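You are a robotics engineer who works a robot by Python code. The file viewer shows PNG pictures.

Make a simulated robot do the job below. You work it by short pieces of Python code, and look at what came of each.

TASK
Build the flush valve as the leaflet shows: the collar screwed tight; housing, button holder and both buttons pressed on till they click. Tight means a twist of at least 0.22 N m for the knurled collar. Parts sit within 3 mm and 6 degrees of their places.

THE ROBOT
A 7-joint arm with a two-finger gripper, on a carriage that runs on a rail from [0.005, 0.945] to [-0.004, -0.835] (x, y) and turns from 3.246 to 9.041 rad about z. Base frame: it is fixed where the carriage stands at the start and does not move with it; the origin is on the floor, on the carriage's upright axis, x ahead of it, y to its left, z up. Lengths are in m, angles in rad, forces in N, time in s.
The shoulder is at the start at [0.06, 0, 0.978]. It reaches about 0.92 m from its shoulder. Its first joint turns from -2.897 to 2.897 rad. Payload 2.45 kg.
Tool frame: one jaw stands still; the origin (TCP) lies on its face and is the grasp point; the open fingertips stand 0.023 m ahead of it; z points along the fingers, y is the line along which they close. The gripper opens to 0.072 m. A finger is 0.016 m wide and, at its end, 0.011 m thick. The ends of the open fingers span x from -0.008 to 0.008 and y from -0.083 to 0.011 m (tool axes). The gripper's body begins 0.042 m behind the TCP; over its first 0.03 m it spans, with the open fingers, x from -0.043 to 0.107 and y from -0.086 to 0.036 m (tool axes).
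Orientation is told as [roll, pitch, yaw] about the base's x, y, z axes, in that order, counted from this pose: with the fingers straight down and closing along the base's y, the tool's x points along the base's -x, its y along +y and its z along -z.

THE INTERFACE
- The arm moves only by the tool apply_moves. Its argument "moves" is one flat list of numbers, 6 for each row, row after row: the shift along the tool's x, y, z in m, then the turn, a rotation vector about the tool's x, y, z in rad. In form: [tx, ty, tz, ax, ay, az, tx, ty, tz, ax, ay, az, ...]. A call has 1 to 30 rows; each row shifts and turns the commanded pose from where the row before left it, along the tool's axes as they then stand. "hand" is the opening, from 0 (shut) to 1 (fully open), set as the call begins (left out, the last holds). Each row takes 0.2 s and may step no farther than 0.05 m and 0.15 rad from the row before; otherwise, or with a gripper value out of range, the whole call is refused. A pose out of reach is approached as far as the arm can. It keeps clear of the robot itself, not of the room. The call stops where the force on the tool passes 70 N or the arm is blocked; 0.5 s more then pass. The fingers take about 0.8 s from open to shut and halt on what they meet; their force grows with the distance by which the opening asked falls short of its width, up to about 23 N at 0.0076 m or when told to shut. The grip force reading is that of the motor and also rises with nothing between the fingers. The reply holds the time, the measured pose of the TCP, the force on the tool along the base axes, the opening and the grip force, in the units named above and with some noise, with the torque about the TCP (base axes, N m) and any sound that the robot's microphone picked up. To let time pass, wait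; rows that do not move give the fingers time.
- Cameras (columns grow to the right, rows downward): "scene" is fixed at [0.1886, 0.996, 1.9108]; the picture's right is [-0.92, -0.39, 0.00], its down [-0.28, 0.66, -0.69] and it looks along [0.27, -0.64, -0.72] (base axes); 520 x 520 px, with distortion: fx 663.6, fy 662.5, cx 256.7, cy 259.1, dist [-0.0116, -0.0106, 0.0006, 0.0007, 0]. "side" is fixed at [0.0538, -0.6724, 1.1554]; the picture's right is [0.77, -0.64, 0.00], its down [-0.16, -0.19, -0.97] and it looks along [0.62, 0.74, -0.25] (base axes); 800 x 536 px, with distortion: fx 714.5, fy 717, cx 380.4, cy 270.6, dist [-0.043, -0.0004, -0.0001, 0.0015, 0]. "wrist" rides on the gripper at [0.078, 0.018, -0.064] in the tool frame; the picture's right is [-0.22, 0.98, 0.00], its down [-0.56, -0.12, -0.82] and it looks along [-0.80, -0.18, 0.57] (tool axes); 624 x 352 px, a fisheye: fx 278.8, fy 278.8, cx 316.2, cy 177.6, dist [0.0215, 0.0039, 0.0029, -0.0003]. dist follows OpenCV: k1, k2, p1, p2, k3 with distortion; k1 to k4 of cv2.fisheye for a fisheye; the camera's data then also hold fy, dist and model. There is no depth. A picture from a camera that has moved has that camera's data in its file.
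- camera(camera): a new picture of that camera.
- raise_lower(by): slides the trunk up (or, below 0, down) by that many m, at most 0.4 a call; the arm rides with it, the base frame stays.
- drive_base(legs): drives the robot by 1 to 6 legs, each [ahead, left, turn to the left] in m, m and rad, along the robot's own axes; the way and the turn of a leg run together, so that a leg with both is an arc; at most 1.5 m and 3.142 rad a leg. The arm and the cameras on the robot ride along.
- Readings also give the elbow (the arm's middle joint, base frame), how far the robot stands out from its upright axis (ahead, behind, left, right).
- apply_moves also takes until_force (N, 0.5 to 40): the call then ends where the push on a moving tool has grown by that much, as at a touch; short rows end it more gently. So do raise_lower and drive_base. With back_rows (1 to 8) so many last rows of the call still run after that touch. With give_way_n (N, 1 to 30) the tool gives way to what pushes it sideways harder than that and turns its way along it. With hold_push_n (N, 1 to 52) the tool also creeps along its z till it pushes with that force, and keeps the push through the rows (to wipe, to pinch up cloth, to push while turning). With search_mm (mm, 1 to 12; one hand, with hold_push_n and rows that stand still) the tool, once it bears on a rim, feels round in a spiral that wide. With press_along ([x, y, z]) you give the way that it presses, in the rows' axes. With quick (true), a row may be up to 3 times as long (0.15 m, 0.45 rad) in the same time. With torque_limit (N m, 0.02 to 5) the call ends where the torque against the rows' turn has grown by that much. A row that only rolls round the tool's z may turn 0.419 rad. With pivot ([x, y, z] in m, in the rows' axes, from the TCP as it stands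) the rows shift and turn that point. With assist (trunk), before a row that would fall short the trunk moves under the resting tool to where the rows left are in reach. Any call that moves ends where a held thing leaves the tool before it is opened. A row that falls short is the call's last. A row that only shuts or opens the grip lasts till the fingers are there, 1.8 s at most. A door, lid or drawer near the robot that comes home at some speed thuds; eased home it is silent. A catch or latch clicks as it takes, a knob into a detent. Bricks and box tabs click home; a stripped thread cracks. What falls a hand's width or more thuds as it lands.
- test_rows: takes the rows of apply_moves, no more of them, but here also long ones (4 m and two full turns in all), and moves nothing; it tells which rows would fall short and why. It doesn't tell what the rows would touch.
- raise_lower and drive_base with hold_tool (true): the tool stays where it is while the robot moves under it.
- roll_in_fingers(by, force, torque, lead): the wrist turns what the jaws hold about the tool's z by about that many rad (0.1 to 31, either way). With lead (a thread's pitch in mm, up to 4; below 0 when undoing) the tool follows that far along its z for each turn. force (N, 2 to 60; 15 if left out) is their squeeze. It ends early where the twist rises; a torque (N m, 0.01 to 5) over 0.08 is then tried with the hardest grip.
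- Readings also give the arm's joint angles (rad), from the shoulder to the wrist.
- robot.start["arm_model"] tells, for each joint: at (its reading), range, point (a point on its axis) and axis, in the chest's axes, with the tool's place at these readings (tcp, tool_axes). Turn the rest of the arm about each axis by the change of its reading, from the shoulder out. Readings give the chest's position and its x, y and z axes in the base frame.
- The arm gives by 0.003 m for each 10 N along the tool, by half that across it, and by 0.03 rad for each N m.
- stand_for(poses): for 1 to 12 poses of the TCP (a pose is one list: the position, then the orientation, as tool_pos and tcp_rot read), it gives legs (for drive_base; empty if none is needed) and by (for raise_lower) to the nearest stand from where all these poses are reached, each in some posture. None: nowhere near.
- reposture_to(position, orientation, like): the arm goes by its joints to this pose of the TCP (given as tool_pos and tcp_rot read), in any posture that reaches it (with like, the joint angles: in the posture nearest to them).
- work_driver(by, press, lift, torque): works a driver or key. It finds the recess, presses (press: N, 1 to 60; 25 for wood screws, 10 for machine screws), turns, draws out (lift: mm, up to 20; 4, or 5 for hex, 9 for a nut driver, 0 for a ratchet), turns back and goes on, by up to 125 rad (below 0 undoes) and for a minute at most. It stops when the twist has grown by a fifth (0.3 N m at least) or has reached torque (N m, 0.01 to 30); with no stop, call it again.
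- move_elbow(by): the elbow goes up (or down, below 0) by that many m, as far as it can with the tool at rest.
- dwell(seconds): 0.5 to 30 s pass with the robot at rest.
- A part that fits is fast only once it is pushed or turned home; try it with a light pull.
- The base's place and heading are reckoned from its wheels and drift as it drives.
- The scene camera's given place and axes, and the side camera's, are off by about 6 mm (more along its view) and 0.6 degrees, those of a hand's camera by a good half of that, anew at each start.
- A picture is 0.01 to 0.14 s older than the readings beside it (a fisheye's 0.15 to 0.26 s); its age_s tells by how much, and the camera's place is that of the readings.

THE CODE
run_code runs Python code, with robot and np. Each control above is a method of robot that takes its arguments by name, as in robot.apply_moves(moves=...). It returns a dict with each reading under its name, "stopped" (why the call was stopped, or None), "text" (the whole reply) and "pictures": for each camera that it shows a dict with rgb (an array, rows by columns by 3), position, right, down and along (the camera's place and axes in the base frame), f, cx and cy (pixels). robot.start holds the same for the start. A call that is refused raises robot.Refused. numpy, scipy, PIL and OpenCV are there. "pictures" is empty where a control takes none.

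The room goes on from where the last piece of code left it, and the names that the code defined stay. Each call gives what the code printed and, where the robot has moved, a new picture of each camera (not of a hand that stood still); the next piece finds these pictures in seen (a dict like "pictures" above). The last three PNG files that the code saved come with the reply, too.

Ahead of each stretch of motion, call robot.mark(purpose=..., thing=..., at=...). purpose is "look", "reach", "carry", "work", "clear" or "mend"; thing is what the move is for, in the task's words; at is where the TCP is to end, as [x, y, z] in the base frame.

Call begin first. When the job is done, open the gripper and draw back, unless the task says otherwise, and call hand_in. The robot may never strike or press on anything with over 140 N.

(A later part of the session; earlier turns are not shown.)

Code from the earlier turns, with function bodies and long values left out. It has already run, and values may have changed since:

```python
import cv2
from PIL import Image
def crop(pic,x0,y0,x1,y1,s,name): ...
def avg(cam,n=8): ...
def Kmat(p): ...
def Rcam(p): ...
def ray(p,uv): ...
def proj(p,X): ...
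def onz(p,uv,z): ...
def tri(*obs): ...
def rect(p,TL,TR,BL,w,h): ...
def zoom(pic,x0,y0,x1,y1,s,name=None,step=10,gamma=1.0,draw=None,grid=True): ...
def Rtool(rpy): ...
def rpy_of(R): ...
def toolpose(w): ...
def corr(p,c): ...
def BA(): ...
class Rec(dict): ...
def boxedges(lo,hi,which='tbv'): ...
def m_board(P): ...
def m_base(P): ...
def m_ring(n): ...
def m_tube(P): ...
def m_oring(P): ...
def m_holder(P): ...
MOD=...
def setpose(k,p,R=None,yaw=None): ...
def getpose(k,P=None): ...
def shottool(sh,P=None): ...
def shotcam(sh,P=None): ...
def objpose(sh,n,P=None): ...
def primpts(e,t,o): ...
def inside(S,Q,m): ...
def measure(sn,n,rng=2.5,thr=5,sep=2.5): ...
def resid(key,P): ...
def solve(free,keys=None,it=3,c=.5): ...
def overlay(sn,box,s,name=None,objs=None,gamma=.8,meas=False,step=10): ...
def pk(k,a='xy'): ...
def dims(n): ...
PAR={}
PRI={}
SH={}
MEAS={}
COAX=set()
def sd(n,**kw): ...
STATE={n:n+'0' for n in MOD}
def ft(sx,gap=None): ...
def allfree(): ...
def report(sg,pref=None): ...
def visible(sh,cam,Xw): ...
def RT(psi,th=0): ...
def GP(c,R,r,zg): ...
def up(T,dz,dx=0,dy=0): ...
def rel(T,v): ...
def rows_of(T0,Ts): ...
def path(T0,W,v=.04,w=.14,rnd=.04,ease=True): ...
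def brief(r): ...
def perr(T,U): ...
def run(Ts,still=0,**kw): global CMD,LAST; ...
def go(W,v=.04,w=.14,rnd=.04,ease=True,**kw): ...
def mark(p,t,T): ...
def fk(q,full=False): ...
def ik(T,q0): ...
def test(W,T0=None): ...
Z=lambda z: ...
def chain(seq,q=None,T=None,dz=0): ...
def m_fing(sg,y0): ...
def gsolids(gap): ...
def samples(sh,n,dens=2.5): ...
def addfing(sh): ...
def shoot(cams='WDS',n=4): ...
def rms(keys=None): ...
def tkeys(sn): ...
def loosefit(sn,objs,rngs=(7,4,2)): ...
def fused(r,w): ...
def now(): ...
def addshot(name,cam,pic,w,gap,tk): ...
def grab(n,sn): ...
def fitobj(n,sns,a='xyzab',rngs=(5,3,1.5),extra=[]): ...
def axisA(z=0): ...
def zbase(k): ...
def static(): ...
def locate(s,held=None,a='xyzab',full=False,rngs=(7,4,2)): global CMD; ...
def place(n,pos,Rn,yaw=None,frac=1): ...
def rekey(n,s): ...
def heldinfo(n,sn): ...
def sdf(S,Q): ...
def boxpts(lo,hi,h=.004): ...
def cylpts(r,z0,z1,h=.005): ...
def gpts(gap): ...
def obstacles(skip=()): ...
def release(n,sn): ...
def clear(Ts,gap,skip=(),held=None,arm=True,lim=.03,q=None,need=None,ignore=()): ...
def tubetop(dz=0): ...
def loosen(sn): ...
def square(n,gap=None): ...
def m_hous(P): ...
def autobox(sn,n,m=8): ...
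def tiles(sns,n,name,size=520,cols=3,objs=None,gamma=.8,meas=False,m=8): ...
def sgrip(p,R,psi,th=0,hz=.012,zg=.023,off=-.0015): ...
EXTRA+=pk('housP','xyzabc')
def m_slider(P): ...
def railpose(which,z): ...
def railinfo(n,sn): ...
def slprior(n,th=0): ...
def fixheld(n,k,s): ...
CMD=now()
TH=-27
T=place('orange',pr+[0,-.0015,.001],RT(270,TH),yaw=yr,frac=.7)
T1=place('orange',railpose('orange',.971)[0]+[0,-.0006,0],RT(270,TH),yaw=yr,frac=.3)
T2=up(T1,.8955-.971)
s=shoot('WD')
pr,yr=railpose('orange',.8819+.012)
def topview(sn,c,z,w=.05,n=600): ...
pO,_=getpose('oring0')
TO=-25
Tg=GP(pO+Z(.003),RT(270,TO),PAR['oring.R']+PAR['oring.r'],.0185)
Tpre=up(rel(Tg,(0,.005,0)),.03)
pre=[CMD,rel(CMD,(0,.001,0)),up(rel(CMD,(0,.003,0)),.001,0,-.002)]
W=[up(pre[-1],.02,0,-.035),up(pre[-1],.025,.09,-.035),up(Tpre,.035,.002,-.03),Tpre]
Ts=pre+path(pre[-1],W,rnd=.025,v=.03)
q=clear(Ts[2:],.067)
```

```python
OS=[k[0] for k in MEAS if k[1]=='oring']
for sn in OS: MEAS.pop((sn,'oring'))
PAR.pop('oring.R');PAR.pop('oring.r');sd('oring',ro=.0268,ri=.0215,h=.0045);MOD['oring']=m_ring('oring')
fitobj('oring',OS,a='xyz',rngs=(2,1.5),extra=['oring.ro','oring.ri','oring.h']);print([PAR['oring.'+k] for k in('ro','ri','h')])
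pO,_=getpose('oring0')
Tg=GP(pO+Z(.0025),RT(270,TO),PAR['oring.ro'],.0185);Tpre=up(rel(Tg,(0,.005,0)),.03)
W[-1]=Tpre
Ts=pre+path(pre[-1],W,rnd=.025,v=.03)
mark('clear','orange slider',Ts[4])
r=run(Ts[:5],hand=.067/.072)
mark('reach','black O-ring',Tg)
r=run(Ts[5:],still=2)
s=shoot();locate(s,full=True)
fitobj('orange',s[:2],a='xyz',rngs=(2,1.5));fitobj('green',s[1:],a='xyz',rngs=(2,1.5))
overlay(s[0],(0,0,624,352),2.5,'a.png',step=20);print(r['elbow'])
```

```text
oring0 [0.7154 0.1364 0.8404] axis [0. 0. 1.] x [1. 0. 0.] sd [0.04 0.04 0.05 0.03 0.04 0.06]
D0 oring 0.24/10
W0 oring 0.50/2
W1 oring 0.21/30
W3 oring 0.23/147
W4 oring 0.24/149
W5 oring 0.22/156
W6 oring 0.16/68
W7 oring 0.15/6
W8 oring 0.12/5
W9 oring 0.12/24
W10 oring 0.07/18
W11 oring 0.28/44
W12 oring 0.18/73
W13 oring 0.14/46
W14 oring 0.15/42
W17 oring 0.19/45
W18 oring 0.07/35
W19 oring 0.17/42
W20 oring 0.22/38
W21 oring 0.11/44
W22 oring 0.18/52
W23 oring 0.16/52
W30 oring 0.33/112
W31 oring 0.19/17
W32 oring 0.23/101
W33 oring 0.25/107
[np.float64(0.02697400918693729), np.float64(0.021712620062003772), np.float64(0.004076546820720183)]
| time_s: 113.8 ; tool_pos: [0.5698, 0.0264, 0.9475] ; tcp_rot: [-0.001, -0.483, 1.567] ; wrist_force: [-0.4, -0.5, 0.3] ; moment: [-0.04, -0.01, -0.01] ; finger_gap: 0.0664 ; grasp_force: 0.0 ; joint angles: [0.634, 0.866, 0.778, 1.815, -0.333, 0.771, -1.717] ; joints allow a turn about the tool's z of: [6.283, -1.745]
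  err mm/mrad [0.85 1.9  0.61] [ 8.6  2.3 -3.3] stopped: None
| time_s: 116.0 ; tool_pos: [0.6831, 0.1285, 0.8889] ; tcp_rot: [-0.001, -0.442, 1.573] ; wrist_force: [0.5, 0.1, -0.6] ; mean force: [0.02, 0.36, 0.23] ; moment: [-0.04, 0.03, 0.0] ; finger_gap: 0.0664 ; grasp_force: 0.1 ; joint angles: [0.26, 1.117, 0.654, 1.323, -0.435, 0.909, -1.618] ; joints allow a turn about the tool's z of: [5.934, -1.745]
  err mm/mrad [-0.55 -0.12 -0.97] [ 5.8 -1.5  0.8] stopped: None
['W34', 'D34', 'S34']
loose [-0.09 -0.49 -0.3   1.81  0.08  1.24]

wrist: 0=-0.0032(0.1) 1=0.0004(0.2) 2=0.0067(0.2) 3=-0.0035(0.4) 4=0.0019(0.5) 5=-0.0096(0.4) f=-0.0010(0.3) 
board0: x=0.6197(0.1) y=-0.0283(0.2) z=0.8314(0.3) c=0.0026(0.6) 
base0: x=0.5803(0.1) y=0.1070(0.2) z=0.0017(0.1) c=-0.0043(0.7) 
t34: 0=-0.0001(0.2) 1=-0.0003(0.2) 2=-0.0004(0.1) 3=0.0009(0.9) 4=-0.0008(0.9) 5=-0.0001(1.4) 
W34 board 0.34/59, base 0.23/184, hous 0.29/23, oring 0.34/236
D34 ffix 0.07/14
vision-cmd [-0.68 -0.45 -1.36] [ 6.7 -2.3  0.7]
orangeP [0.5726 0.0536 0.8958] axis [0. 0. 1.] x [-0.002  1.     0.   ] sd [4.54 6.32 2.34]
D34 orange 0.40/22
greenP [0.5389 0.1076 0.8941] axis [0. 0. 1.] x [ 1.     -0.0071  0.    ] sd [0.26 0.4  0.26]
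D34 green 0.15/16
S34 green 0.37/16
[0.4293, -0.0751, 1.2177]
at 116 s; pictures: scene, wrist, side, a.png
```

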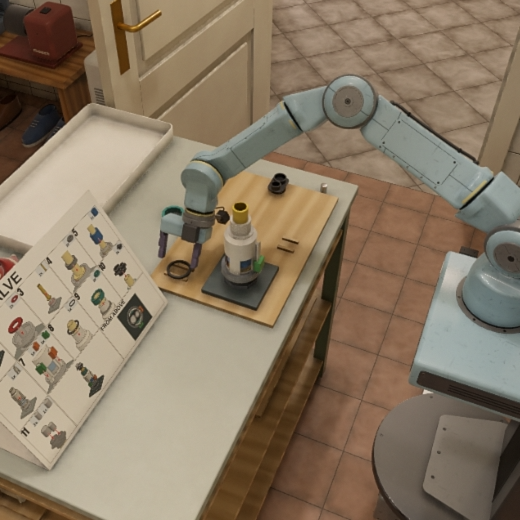

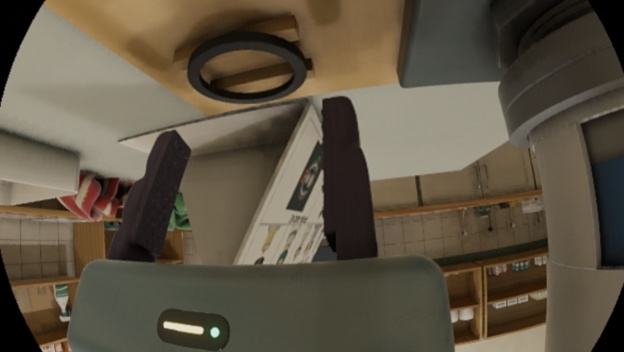

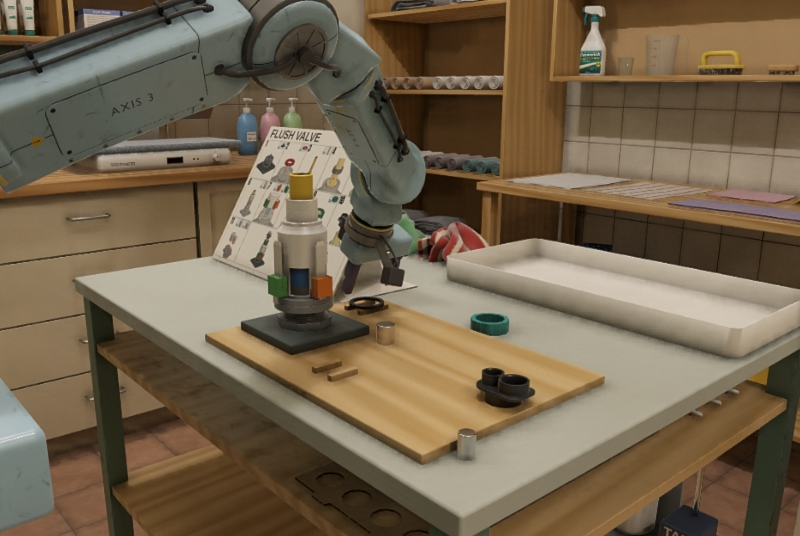

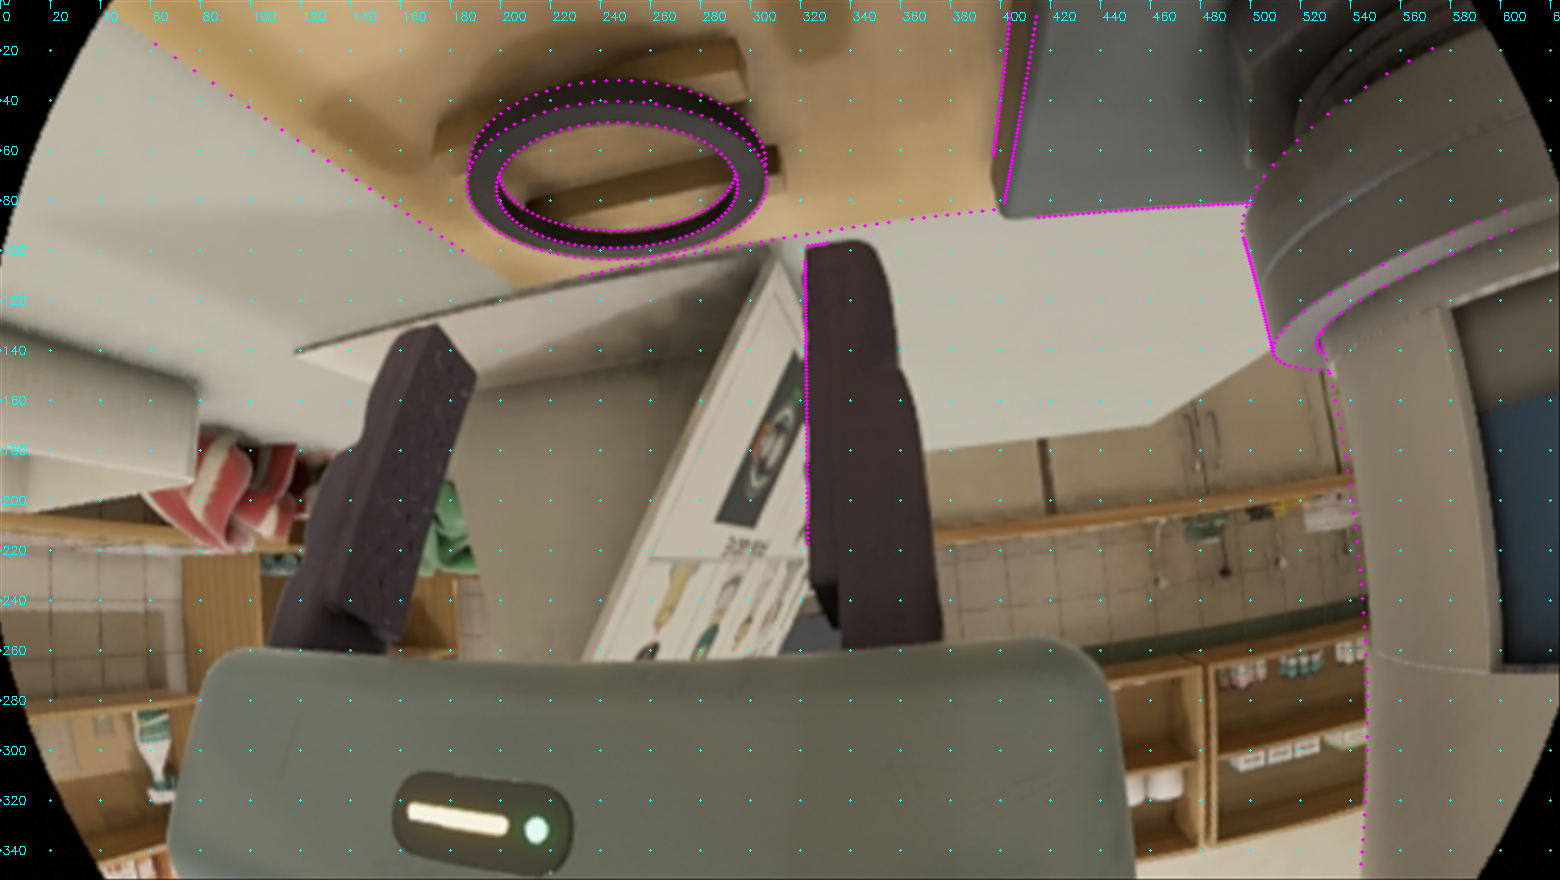

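```python
pr,yr=railpose('orange',.8941);setpose('orangeP',pr-axisA(PAR['board0:z']),yaw=yr);measure(s[1],'orange',2);rms([(s[1],'orange')]);MEAS.pop((s[1],'orange'))
pO,_=getpose('oring0')
Tg=GP(pO+Z(.002),RT(270,TO),PAR['oring.ro'],.0185)
Ts=path(CMD,[rel(Tg,(0,.004,-.002)),rel(Tg,(0,.001,0))],v=.018,rnd=.005)
clear(Ts,.0665,need=0)
r=run(Ts)
r=run([CMD,rel(Tg,(0,.0003,0))],still=4,hand=(.054-.008)/.072)
s=shoot('WD');grab('oring',s[0]);rekey('oring',s);locate(s,'oring')
overlay(s[0],(150,30,400,200),6,'a.png',step=20);
```

```text
D34 orange 0.81/24
q [ 0.24  1.17  0.64  1.29 -0.44  0.88 -1.62] ikerr 0.000 minq6 0.88 n 4 ffix-oring 1.0@3; ffix-board 3.4@3; fmov-board 3.4@3; fmov-oring 8.3@2; cam-bigb 13.9@3; ffix-table 14.6@3; fmov-table 14.6@3; cam-base 26.0@3; ffix-base 27.4@2; forearm-tube 28.0@2; wrist-hous 28.4@1
| time_s: 117.3 ; tool_pos: [0.6887, 0.129, 0.8606] ; tcp_rot: [0.004, -0.432, 1.569] ; wrist_force: [0.4, 0.7, 0.4] ; moment: [0.03, -0.01, 0.02] ; finger_gap: 0.0664 ; grasp_force: 0.0 ; joint angles: [0.237, 1.173, 0.634, 1.278, -0.445, 0.899, -1.621] ; joints allow a turn about the tool's z of: [5.76, -1.745]
  err mm/mrad [1.02 1.08 1.61] [-3.9  3.6  0.2] stopped: None
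| time_s: 118.8 ; tool_pos: [0.6899, 0.1292, 0.8597] ; tcp_rot: [0.004, -0.432, 1.569] ; wrist_force: [-0.1, 0.9, 0.3] ; mean force: [-0.01, 0.12, 0.1] ; moment: [-0.04, -0.01, -0.01] ; finger_gap: 0.0531 ; grasp_force: 22.6 ; joint angles: [0.234, 1.175, 0.632, 1.272, -0.447, 0.902, -1.621] ; joints allow a turn about the tool's z of: [5.76, -1.571]
  err mm/mrad [1.47 1.16 0.99] [-4.4  3.8  0.4] stopped: None
['W35', 'D35']
loose [ 0.04  0.   -0.53 -1.31  1.24  5.32]
oringH35 [ 0.0025 -0.026   0.0189] axis [-0.4192  0.0169 -0.9077] x [-0.0067 -0.9999 -0.0156] sd [0.34 0.27 0.39 4.48 3.56]
W35 oring 0.39/198
D35 oring 0.31/11

t35: 0=-0.0000(0.1) 1=-0.0000(0.2) 2=-0.0005(0.0) 3=-0.0013(0.9) 4=0.0006(0.6) 5=0.0022(1.6) 
W35 board 0.21/28, base 0.33/193, hous 0.50/17, oring 0.38/198
D35 ffix 0.29/14, oring 0.27/11
vision-cmd [1.45 1.13 0.48] [-5.8  4.3  2.6]
held vs axis [135.21  28.5  841.19] [-0.0121  0.0005  0.9999] yaw 0.12470137842305301
at 119 s; pictures: scene, wrist, side, a.png
```

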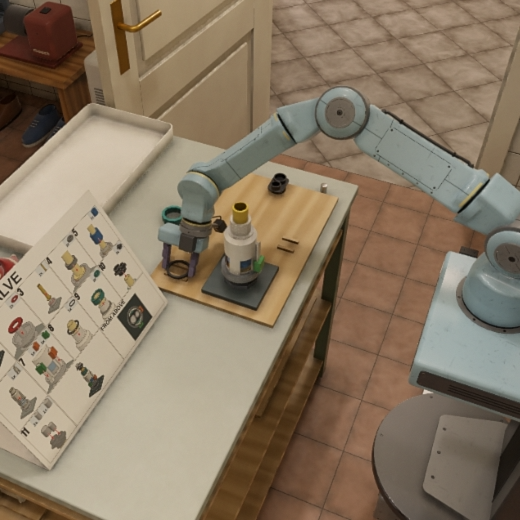

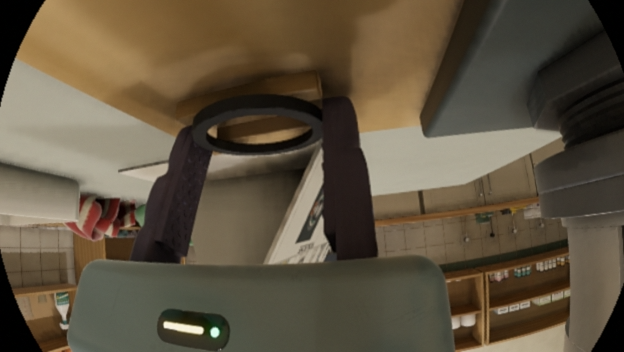

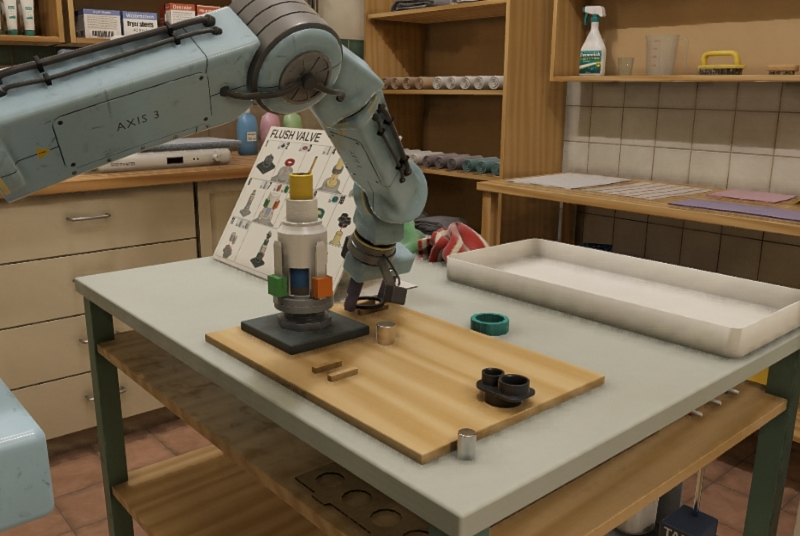

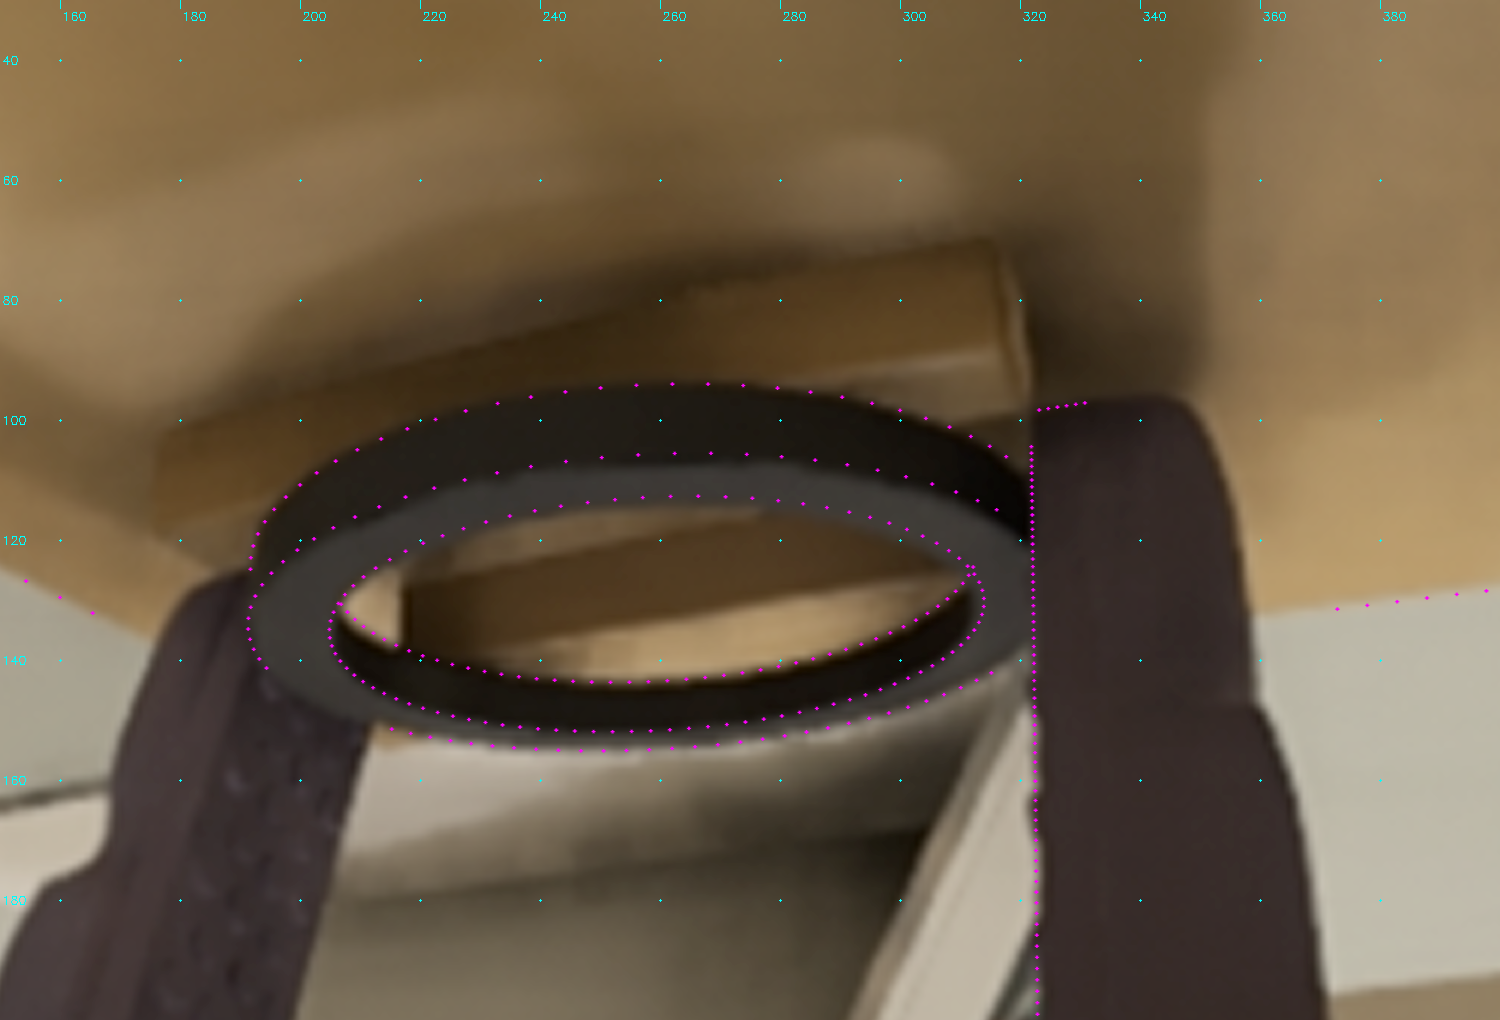

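```python
zn=getpose('housP')[0][2]+PAR['hous.h'];zl=getpose('housP')[0][2]+PAR['hous.hl'];print(zn,zl)
T=place('oring',axisA(zn+.005),RT(270,TO),frac=0);Ta=up(T,.052)
Ts=path(CMD,[up(CMD,.08,0,-.005),up(Ta,.012,.09,0),Ta],rnd=.05)+path(Ta,[T],v=.015)
k=[i for i,t in enumerate(Ts) if np.linalg.norm(t[0][:2]-T[0][:2])<.002][0]
clear(Ts[:k+1],.053,held='oring',need=.008)
mark('carry','black O-ring',up(T,-.028))
r=run(Ts,still=2)
s=shoot();rekey('oring',s);locate(s,'oring',full=True)
overlay(s[0],(150,0,450,260),5,'a.png',step=20);tiles(s[1:],'oring','b.png',size=780,cols=2,m=15,objs=['oring','hous'])
```

```text
1.0194476286805239 0.9909907838539992
q [ 0.53  0.57  0.83  1.75 -0.26  1.04 -1.66] ikerr 0.000 minq6 0.92 n 11 fmov-board 19.0@0; ffix-board 19.2@0; ffix-tube 20.3@10; fmov-tube 22.4@10; held-board 24.8@0; held-tube 25.9@10
| time_s: 122.7 ; tool_pos: [0.5527, 0.1028, 1.0417] ; tcp_rot: [0.001, -0.435, 1.569] ; wrist_force: [1.1, -0.5, 0.5] ; mean force: [0.09, -0.07, -0.33] ; moment: [-0.02, -0.03, -0.02] ; finger_gap: 0.0531 ; grasp_force: 22.8 ; joint angles: [0.513, 0.651, 0.819, 1.819, -0.276, 0.89, -1.6] ; joints allow a turn about the tool's z of: [6.283, -1.92]
  err mm/mrad [-1.77  1.61 -0.65] [-0.5  1.1 -2.2] stopped: None
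['W36', 'D36', 'S36']
loose [ 0.22 -0.72 -0.25  0.5  -0.3   3.28]
oringH36 [ 0.0003 -0.0278  0.0213] axis [-0.3668  0.0309 -0.9298] x [-0.0121 -0.9995 -0.0284] sd [0.26 0.18 0.26 4.99 3.9 ]
W36 oring 0.47/89
D36 oring 0.57/13
S36 oring 1.17/1

wrist: 0=-0.0032(0.1) 1=0.0005(0.2) 2=0.0067(0.2) 3=-0.0035(0.4) 4=0.0020(0.5) 5=-0.0095(0.4) f=-0.0010(0.3) 
board0: x=0.6197(0.1) y=-0.0283(0.1) z=0.8315(0.3) c=0.0025(0.6) 
base0: x=0.5803(0.1) y=0.1070(0.2) z=0.0017(0.1) c=-0.0045(0.7) 
t36: 0=0.0002(0.2) 1=-0.0005(0.2) 2=-0.0002(0.2) 3=0.0012(1.2) 4=0.0000(0.9) 5=0.0007(1.6) 
W36 board 0.11/26, tube 0.36/71, hous 0.26/68, oring 0.46/89
D36 ffix 0.24/16, oring 0.50/13
S36 oring 1.18/1
vision-cmd [-1.53  1.07 -0.87] [ 0.6  1.2 -1.5]
held vs axis [   0.32    4.04 1022.29] [-0.0299 -0.0612  0.9977] yaw -0.14507789043154748
at 123 s; pictures: scene, wrist, side, a.png, b.png
```

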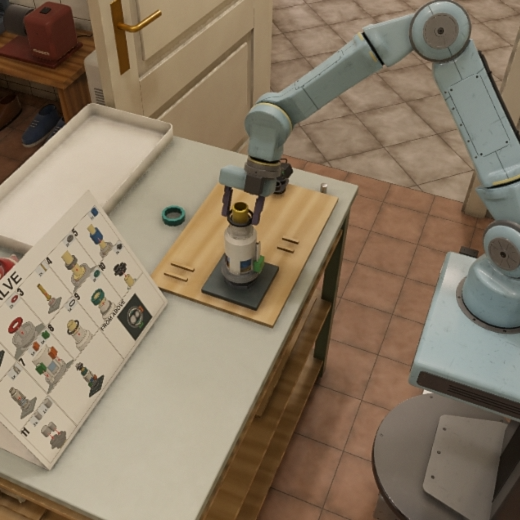

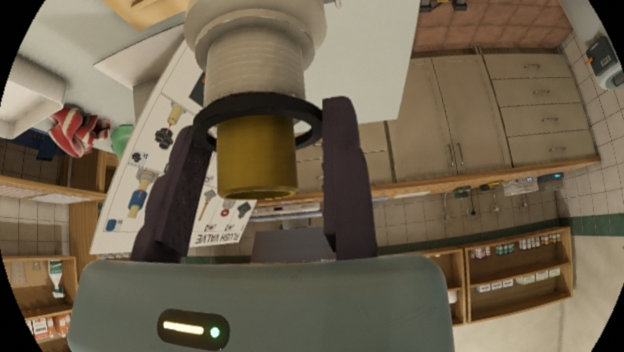

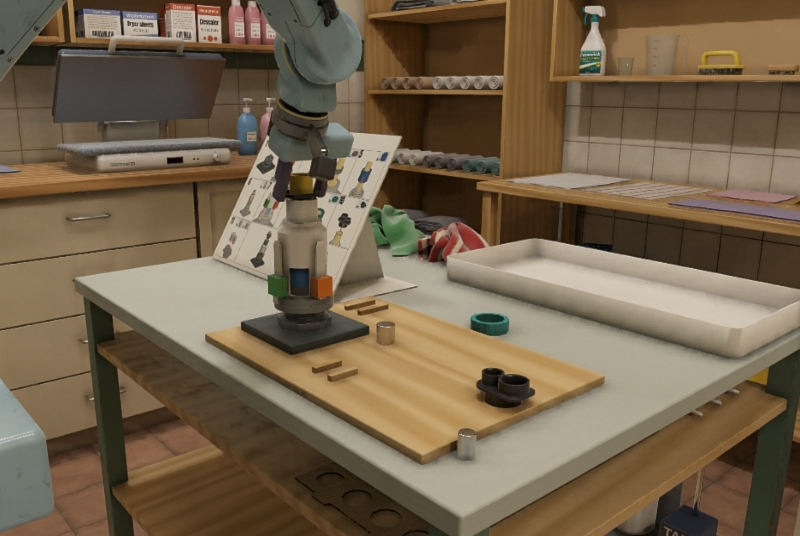

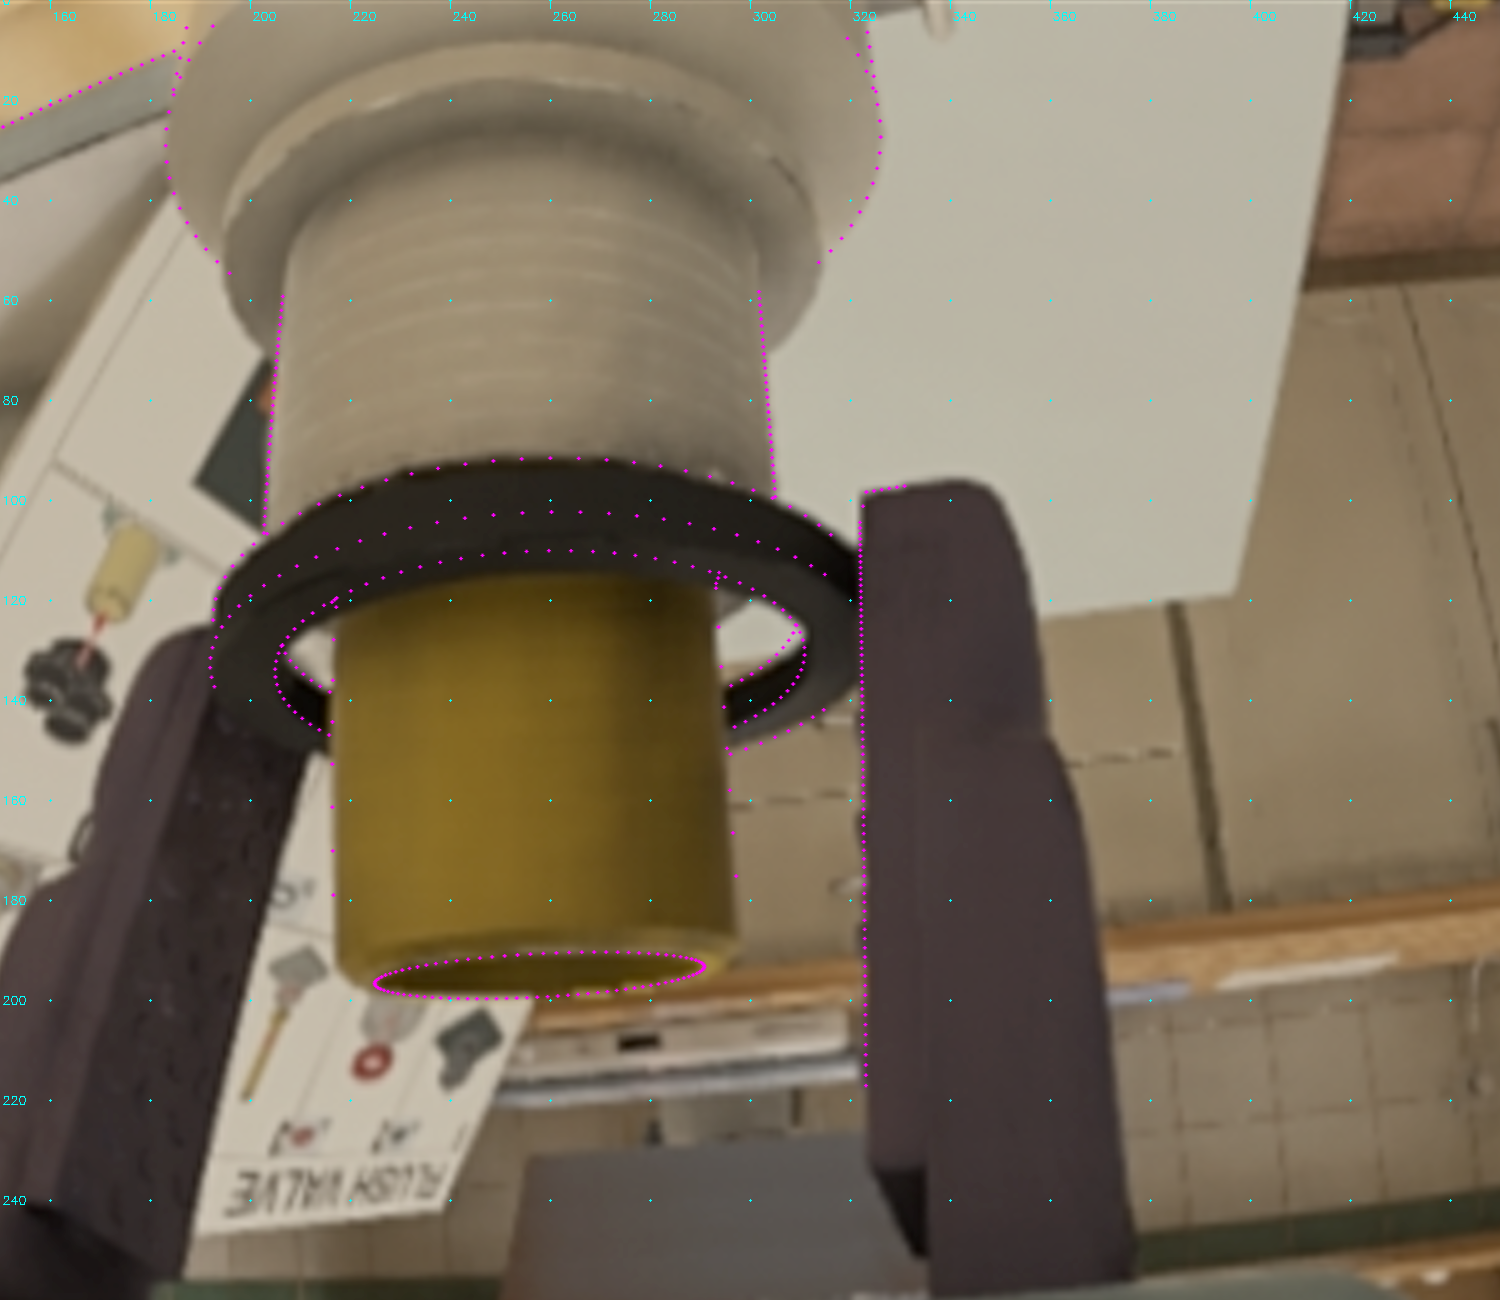

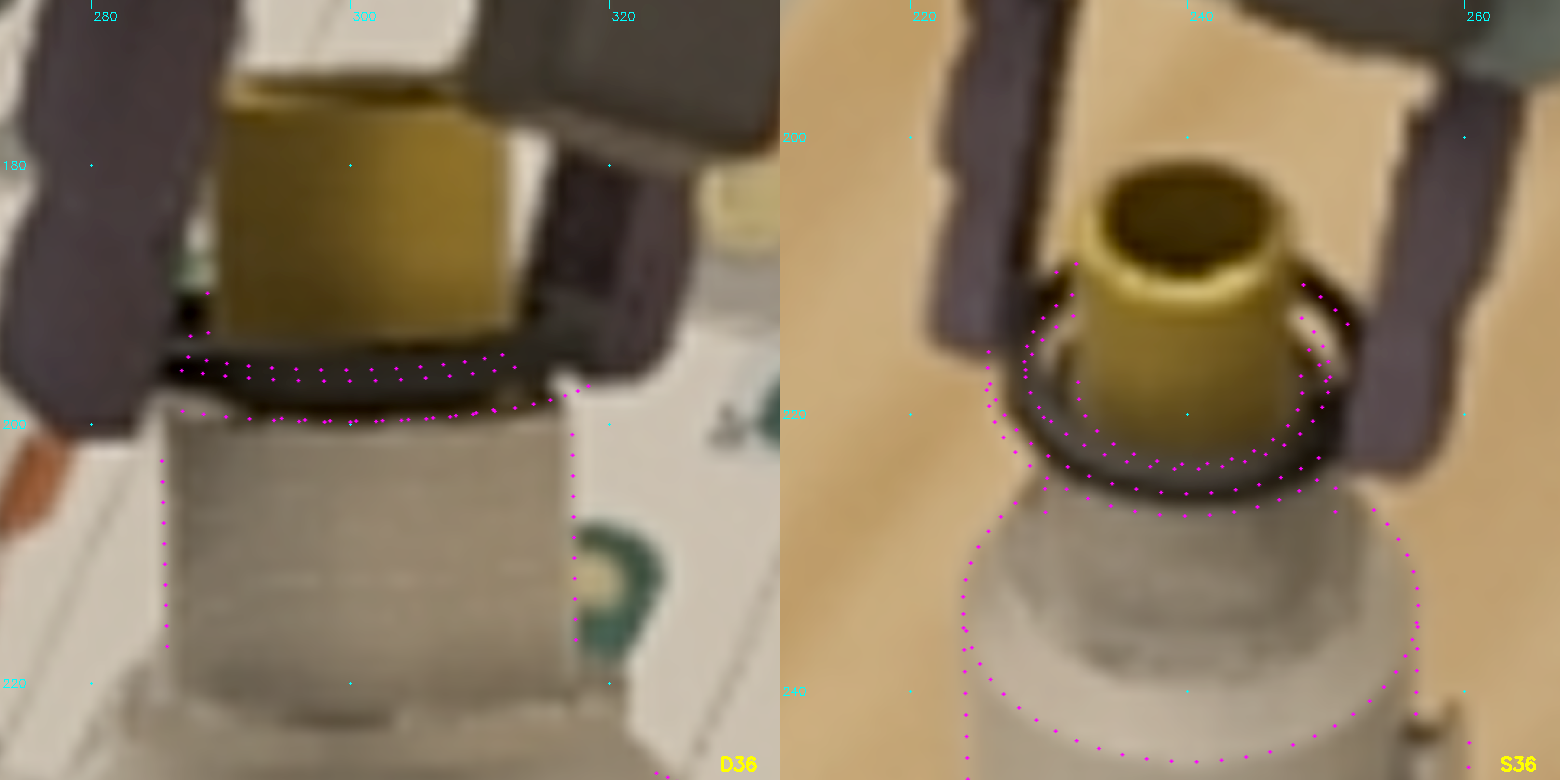

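```python
for k in pk('oringH36','xyzab'): EXTRA.remove(k)
fixheld('oring','oringH35',s)
PAR['oring.h']=.0047
PRI['oringH35:y']=(-.0266,.0002)
for it in range(3):
    for sn in OS+['W34']: measure(sn,'oring',1.5,thr=4)
    for sn in('W35','W36','D36','S36'): measure(sn,'oring',1.5,thr=4,sep=2.5 if sn[0]=='W' else 1.2)
    sg=solve(pk('oringH35','xyzab')+pk('oring0','xyz')+['oring.ro','oring.ri','oring.h'],[k for k in MEAS if k[1]=='oring'])
report(sg);heldinfo('oring','W35');heldinfo('oring','W36');print(getpose('oring0')[0]-axisA())
overlay('W35',(180,70,340,170),8,'a.png',step=20);tiles(s[1:],'oring','b.png',size=780,cols=2,m=15,objs=['oring'])
```

```text
oringH35: x=0.0018(0.1) y=-0.0265(0.1) z=0.0196(0.2) a=0.0046(2.6) b=-0.0137(2.5) 
oring0: x=0.7154(0.0) y=0.1364(0.0) z=0.8403(0.0) 
oring: ro=0.0270(0.0) ri=0.0218(0.0) h=0.0042(0.0) 
held vs axis [135.61  29.36 840.96] [-0.0131 -0.0033  0.9999] yaw 0.10615125799627817
held vs axis [  -1.07    1.88 1023.28] [-0.0163 -0.0097  0.9998] yaw -0.11884709500634921
[0.1351 0.0294 0.8403]
at 123 s; pictures: a.png, b.png
```

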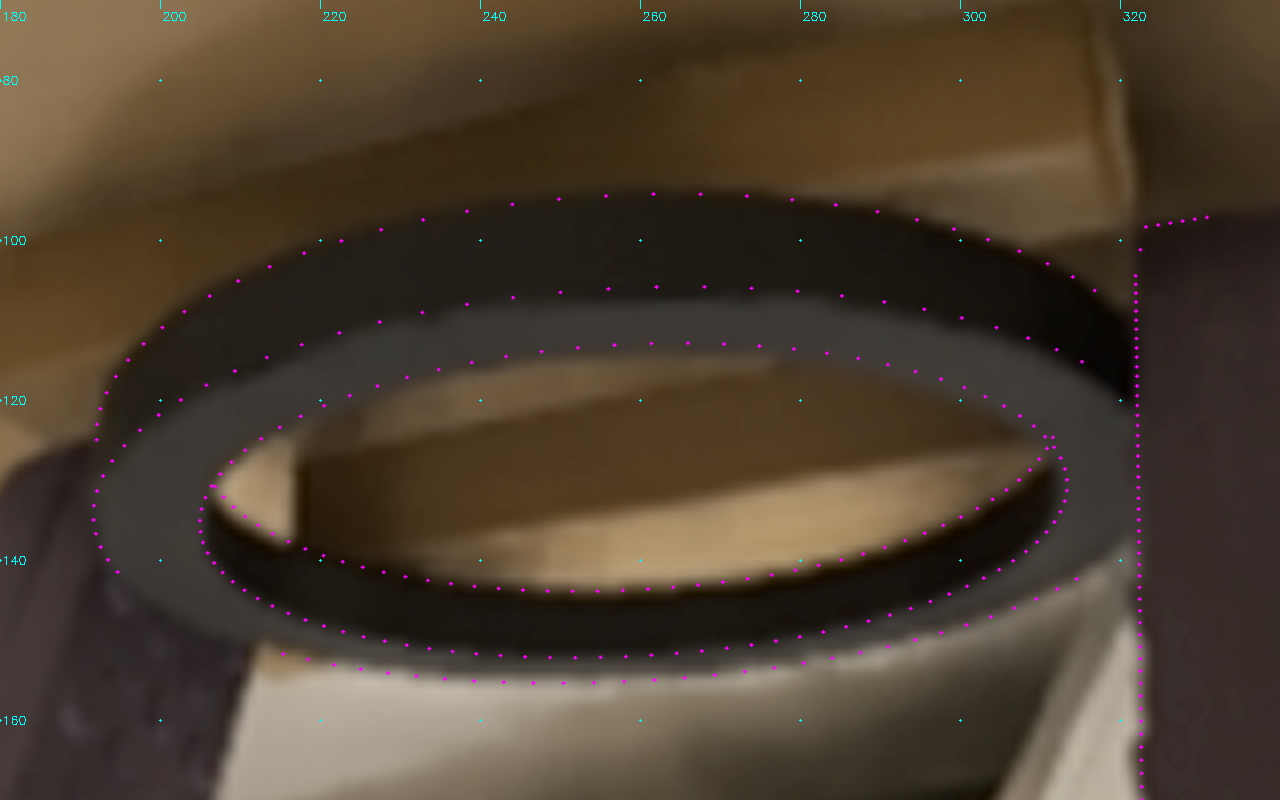

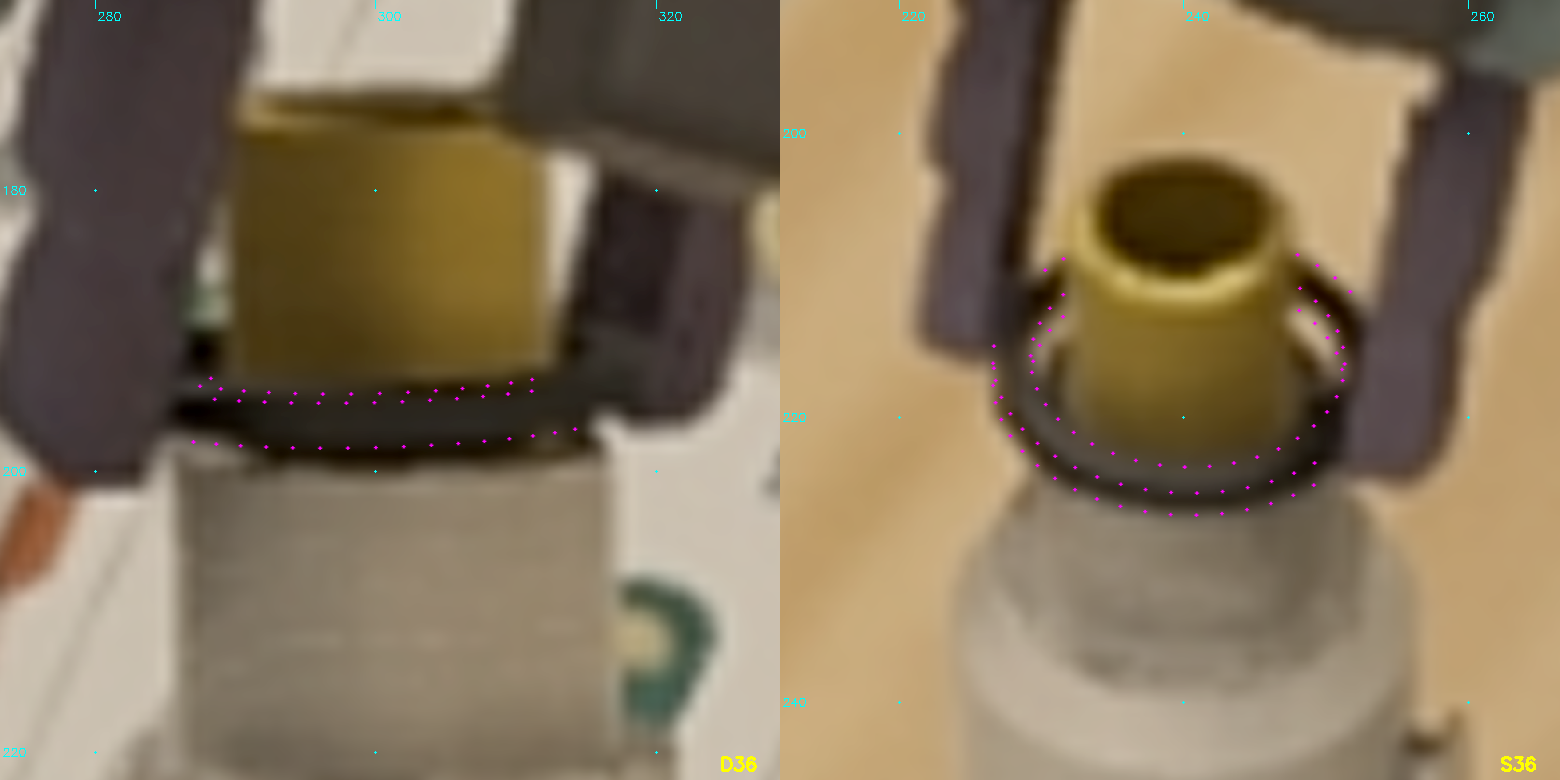

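```python
CMD=shottool(SH[s[0]])
T1=place('oring',axisA(zn+.003)+[.0001,.0003,0],RT(270,TO),frac=.6)
r=run([T1,up(T1,-.0005),up(T1,-.002),up(T1,-.004),up(T1,-.006),up(T1,-.008)],until_force=2.5)
s=shoot('WD');locate(s);heldinfo('oring',s[0])
overlay(s[0],(150,0,450,260),5,'a.png',step=20);
for dz in(.002,.004,.006): clear([place('oring',axisA(zl+dz),RT(270,TO),frac=.6)],.053,arm=False,lim=.01)
```

```text
| time_s: 124.3 ; tool_pos: [0.5536, 0.1004, 1.0328] ; tcp_rot: [0.009, -0.434, 1.564] ; wrist_force: [-0.1, 0.4, 0.4] ; moment: [0.01, 0.02, 0.0] ; finger_gap: 0.0531 ; grasp_force: 22.6 ; joint angles: [0.506, 0.667, 0.806, 1.819, -0.283, 0.883, -1.599] ; joints allow a turn about the tool's z of: [6.283, -1.92]
  err mm/mrad [-0.58 -0.35 -0.25] [ 2.1 -1.5 -2.3] stopped: None
['W37', 'D37']
loose [-0.04 -0.35  1.81 -1.71 -0.08  2.97]

t37: 0=-0.0000(0.1) 1=-0.0003(0.1) 2=0.0018(0.1) 3=-0.0004(1.1) 4=0.0001(0.7) 5=0.0007(1.6) 
W37 board 0.05/30, tube 0.48/69, hous 0.28/111
D37 ffix 0.84/16
vision-cmd [-0.6  -0.66  1.54] [ 1.8 -1.4 -1.6]
held vs axis [  -0.46   -0.37 1016.03] [-0.0084 -0.0054  1.    ] yaw -0.12048241314905123
q [ 0.51  0.67  0.81  1.82 -0.28  0.88 -1.6 ] ikerr 0.000 minq6 9.00 n 1 fmov-hous 0.5@0; ffix-hous 0.5@0; body-tube 2.1@0
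q [ 0.51  0.67  0.81  1.82 -0.28  0.88 -1.6 ] ikerr 0.000 minq6 9.00 n 1 fmov-hous 0.5@0; ffix-hous 0.5@0; body-tube 3.8@0
q [ 0.51  0.67  0.81  1.82 -0.28  0.88 -1.6 ] ikerr 0.000 minq6 9.00 n 1 fmov-hous 0.8@0; ffix-hous 1.0@0; body-tube 5.7@0
at 124 s; pictures: scene, wrist, side, a.png
```

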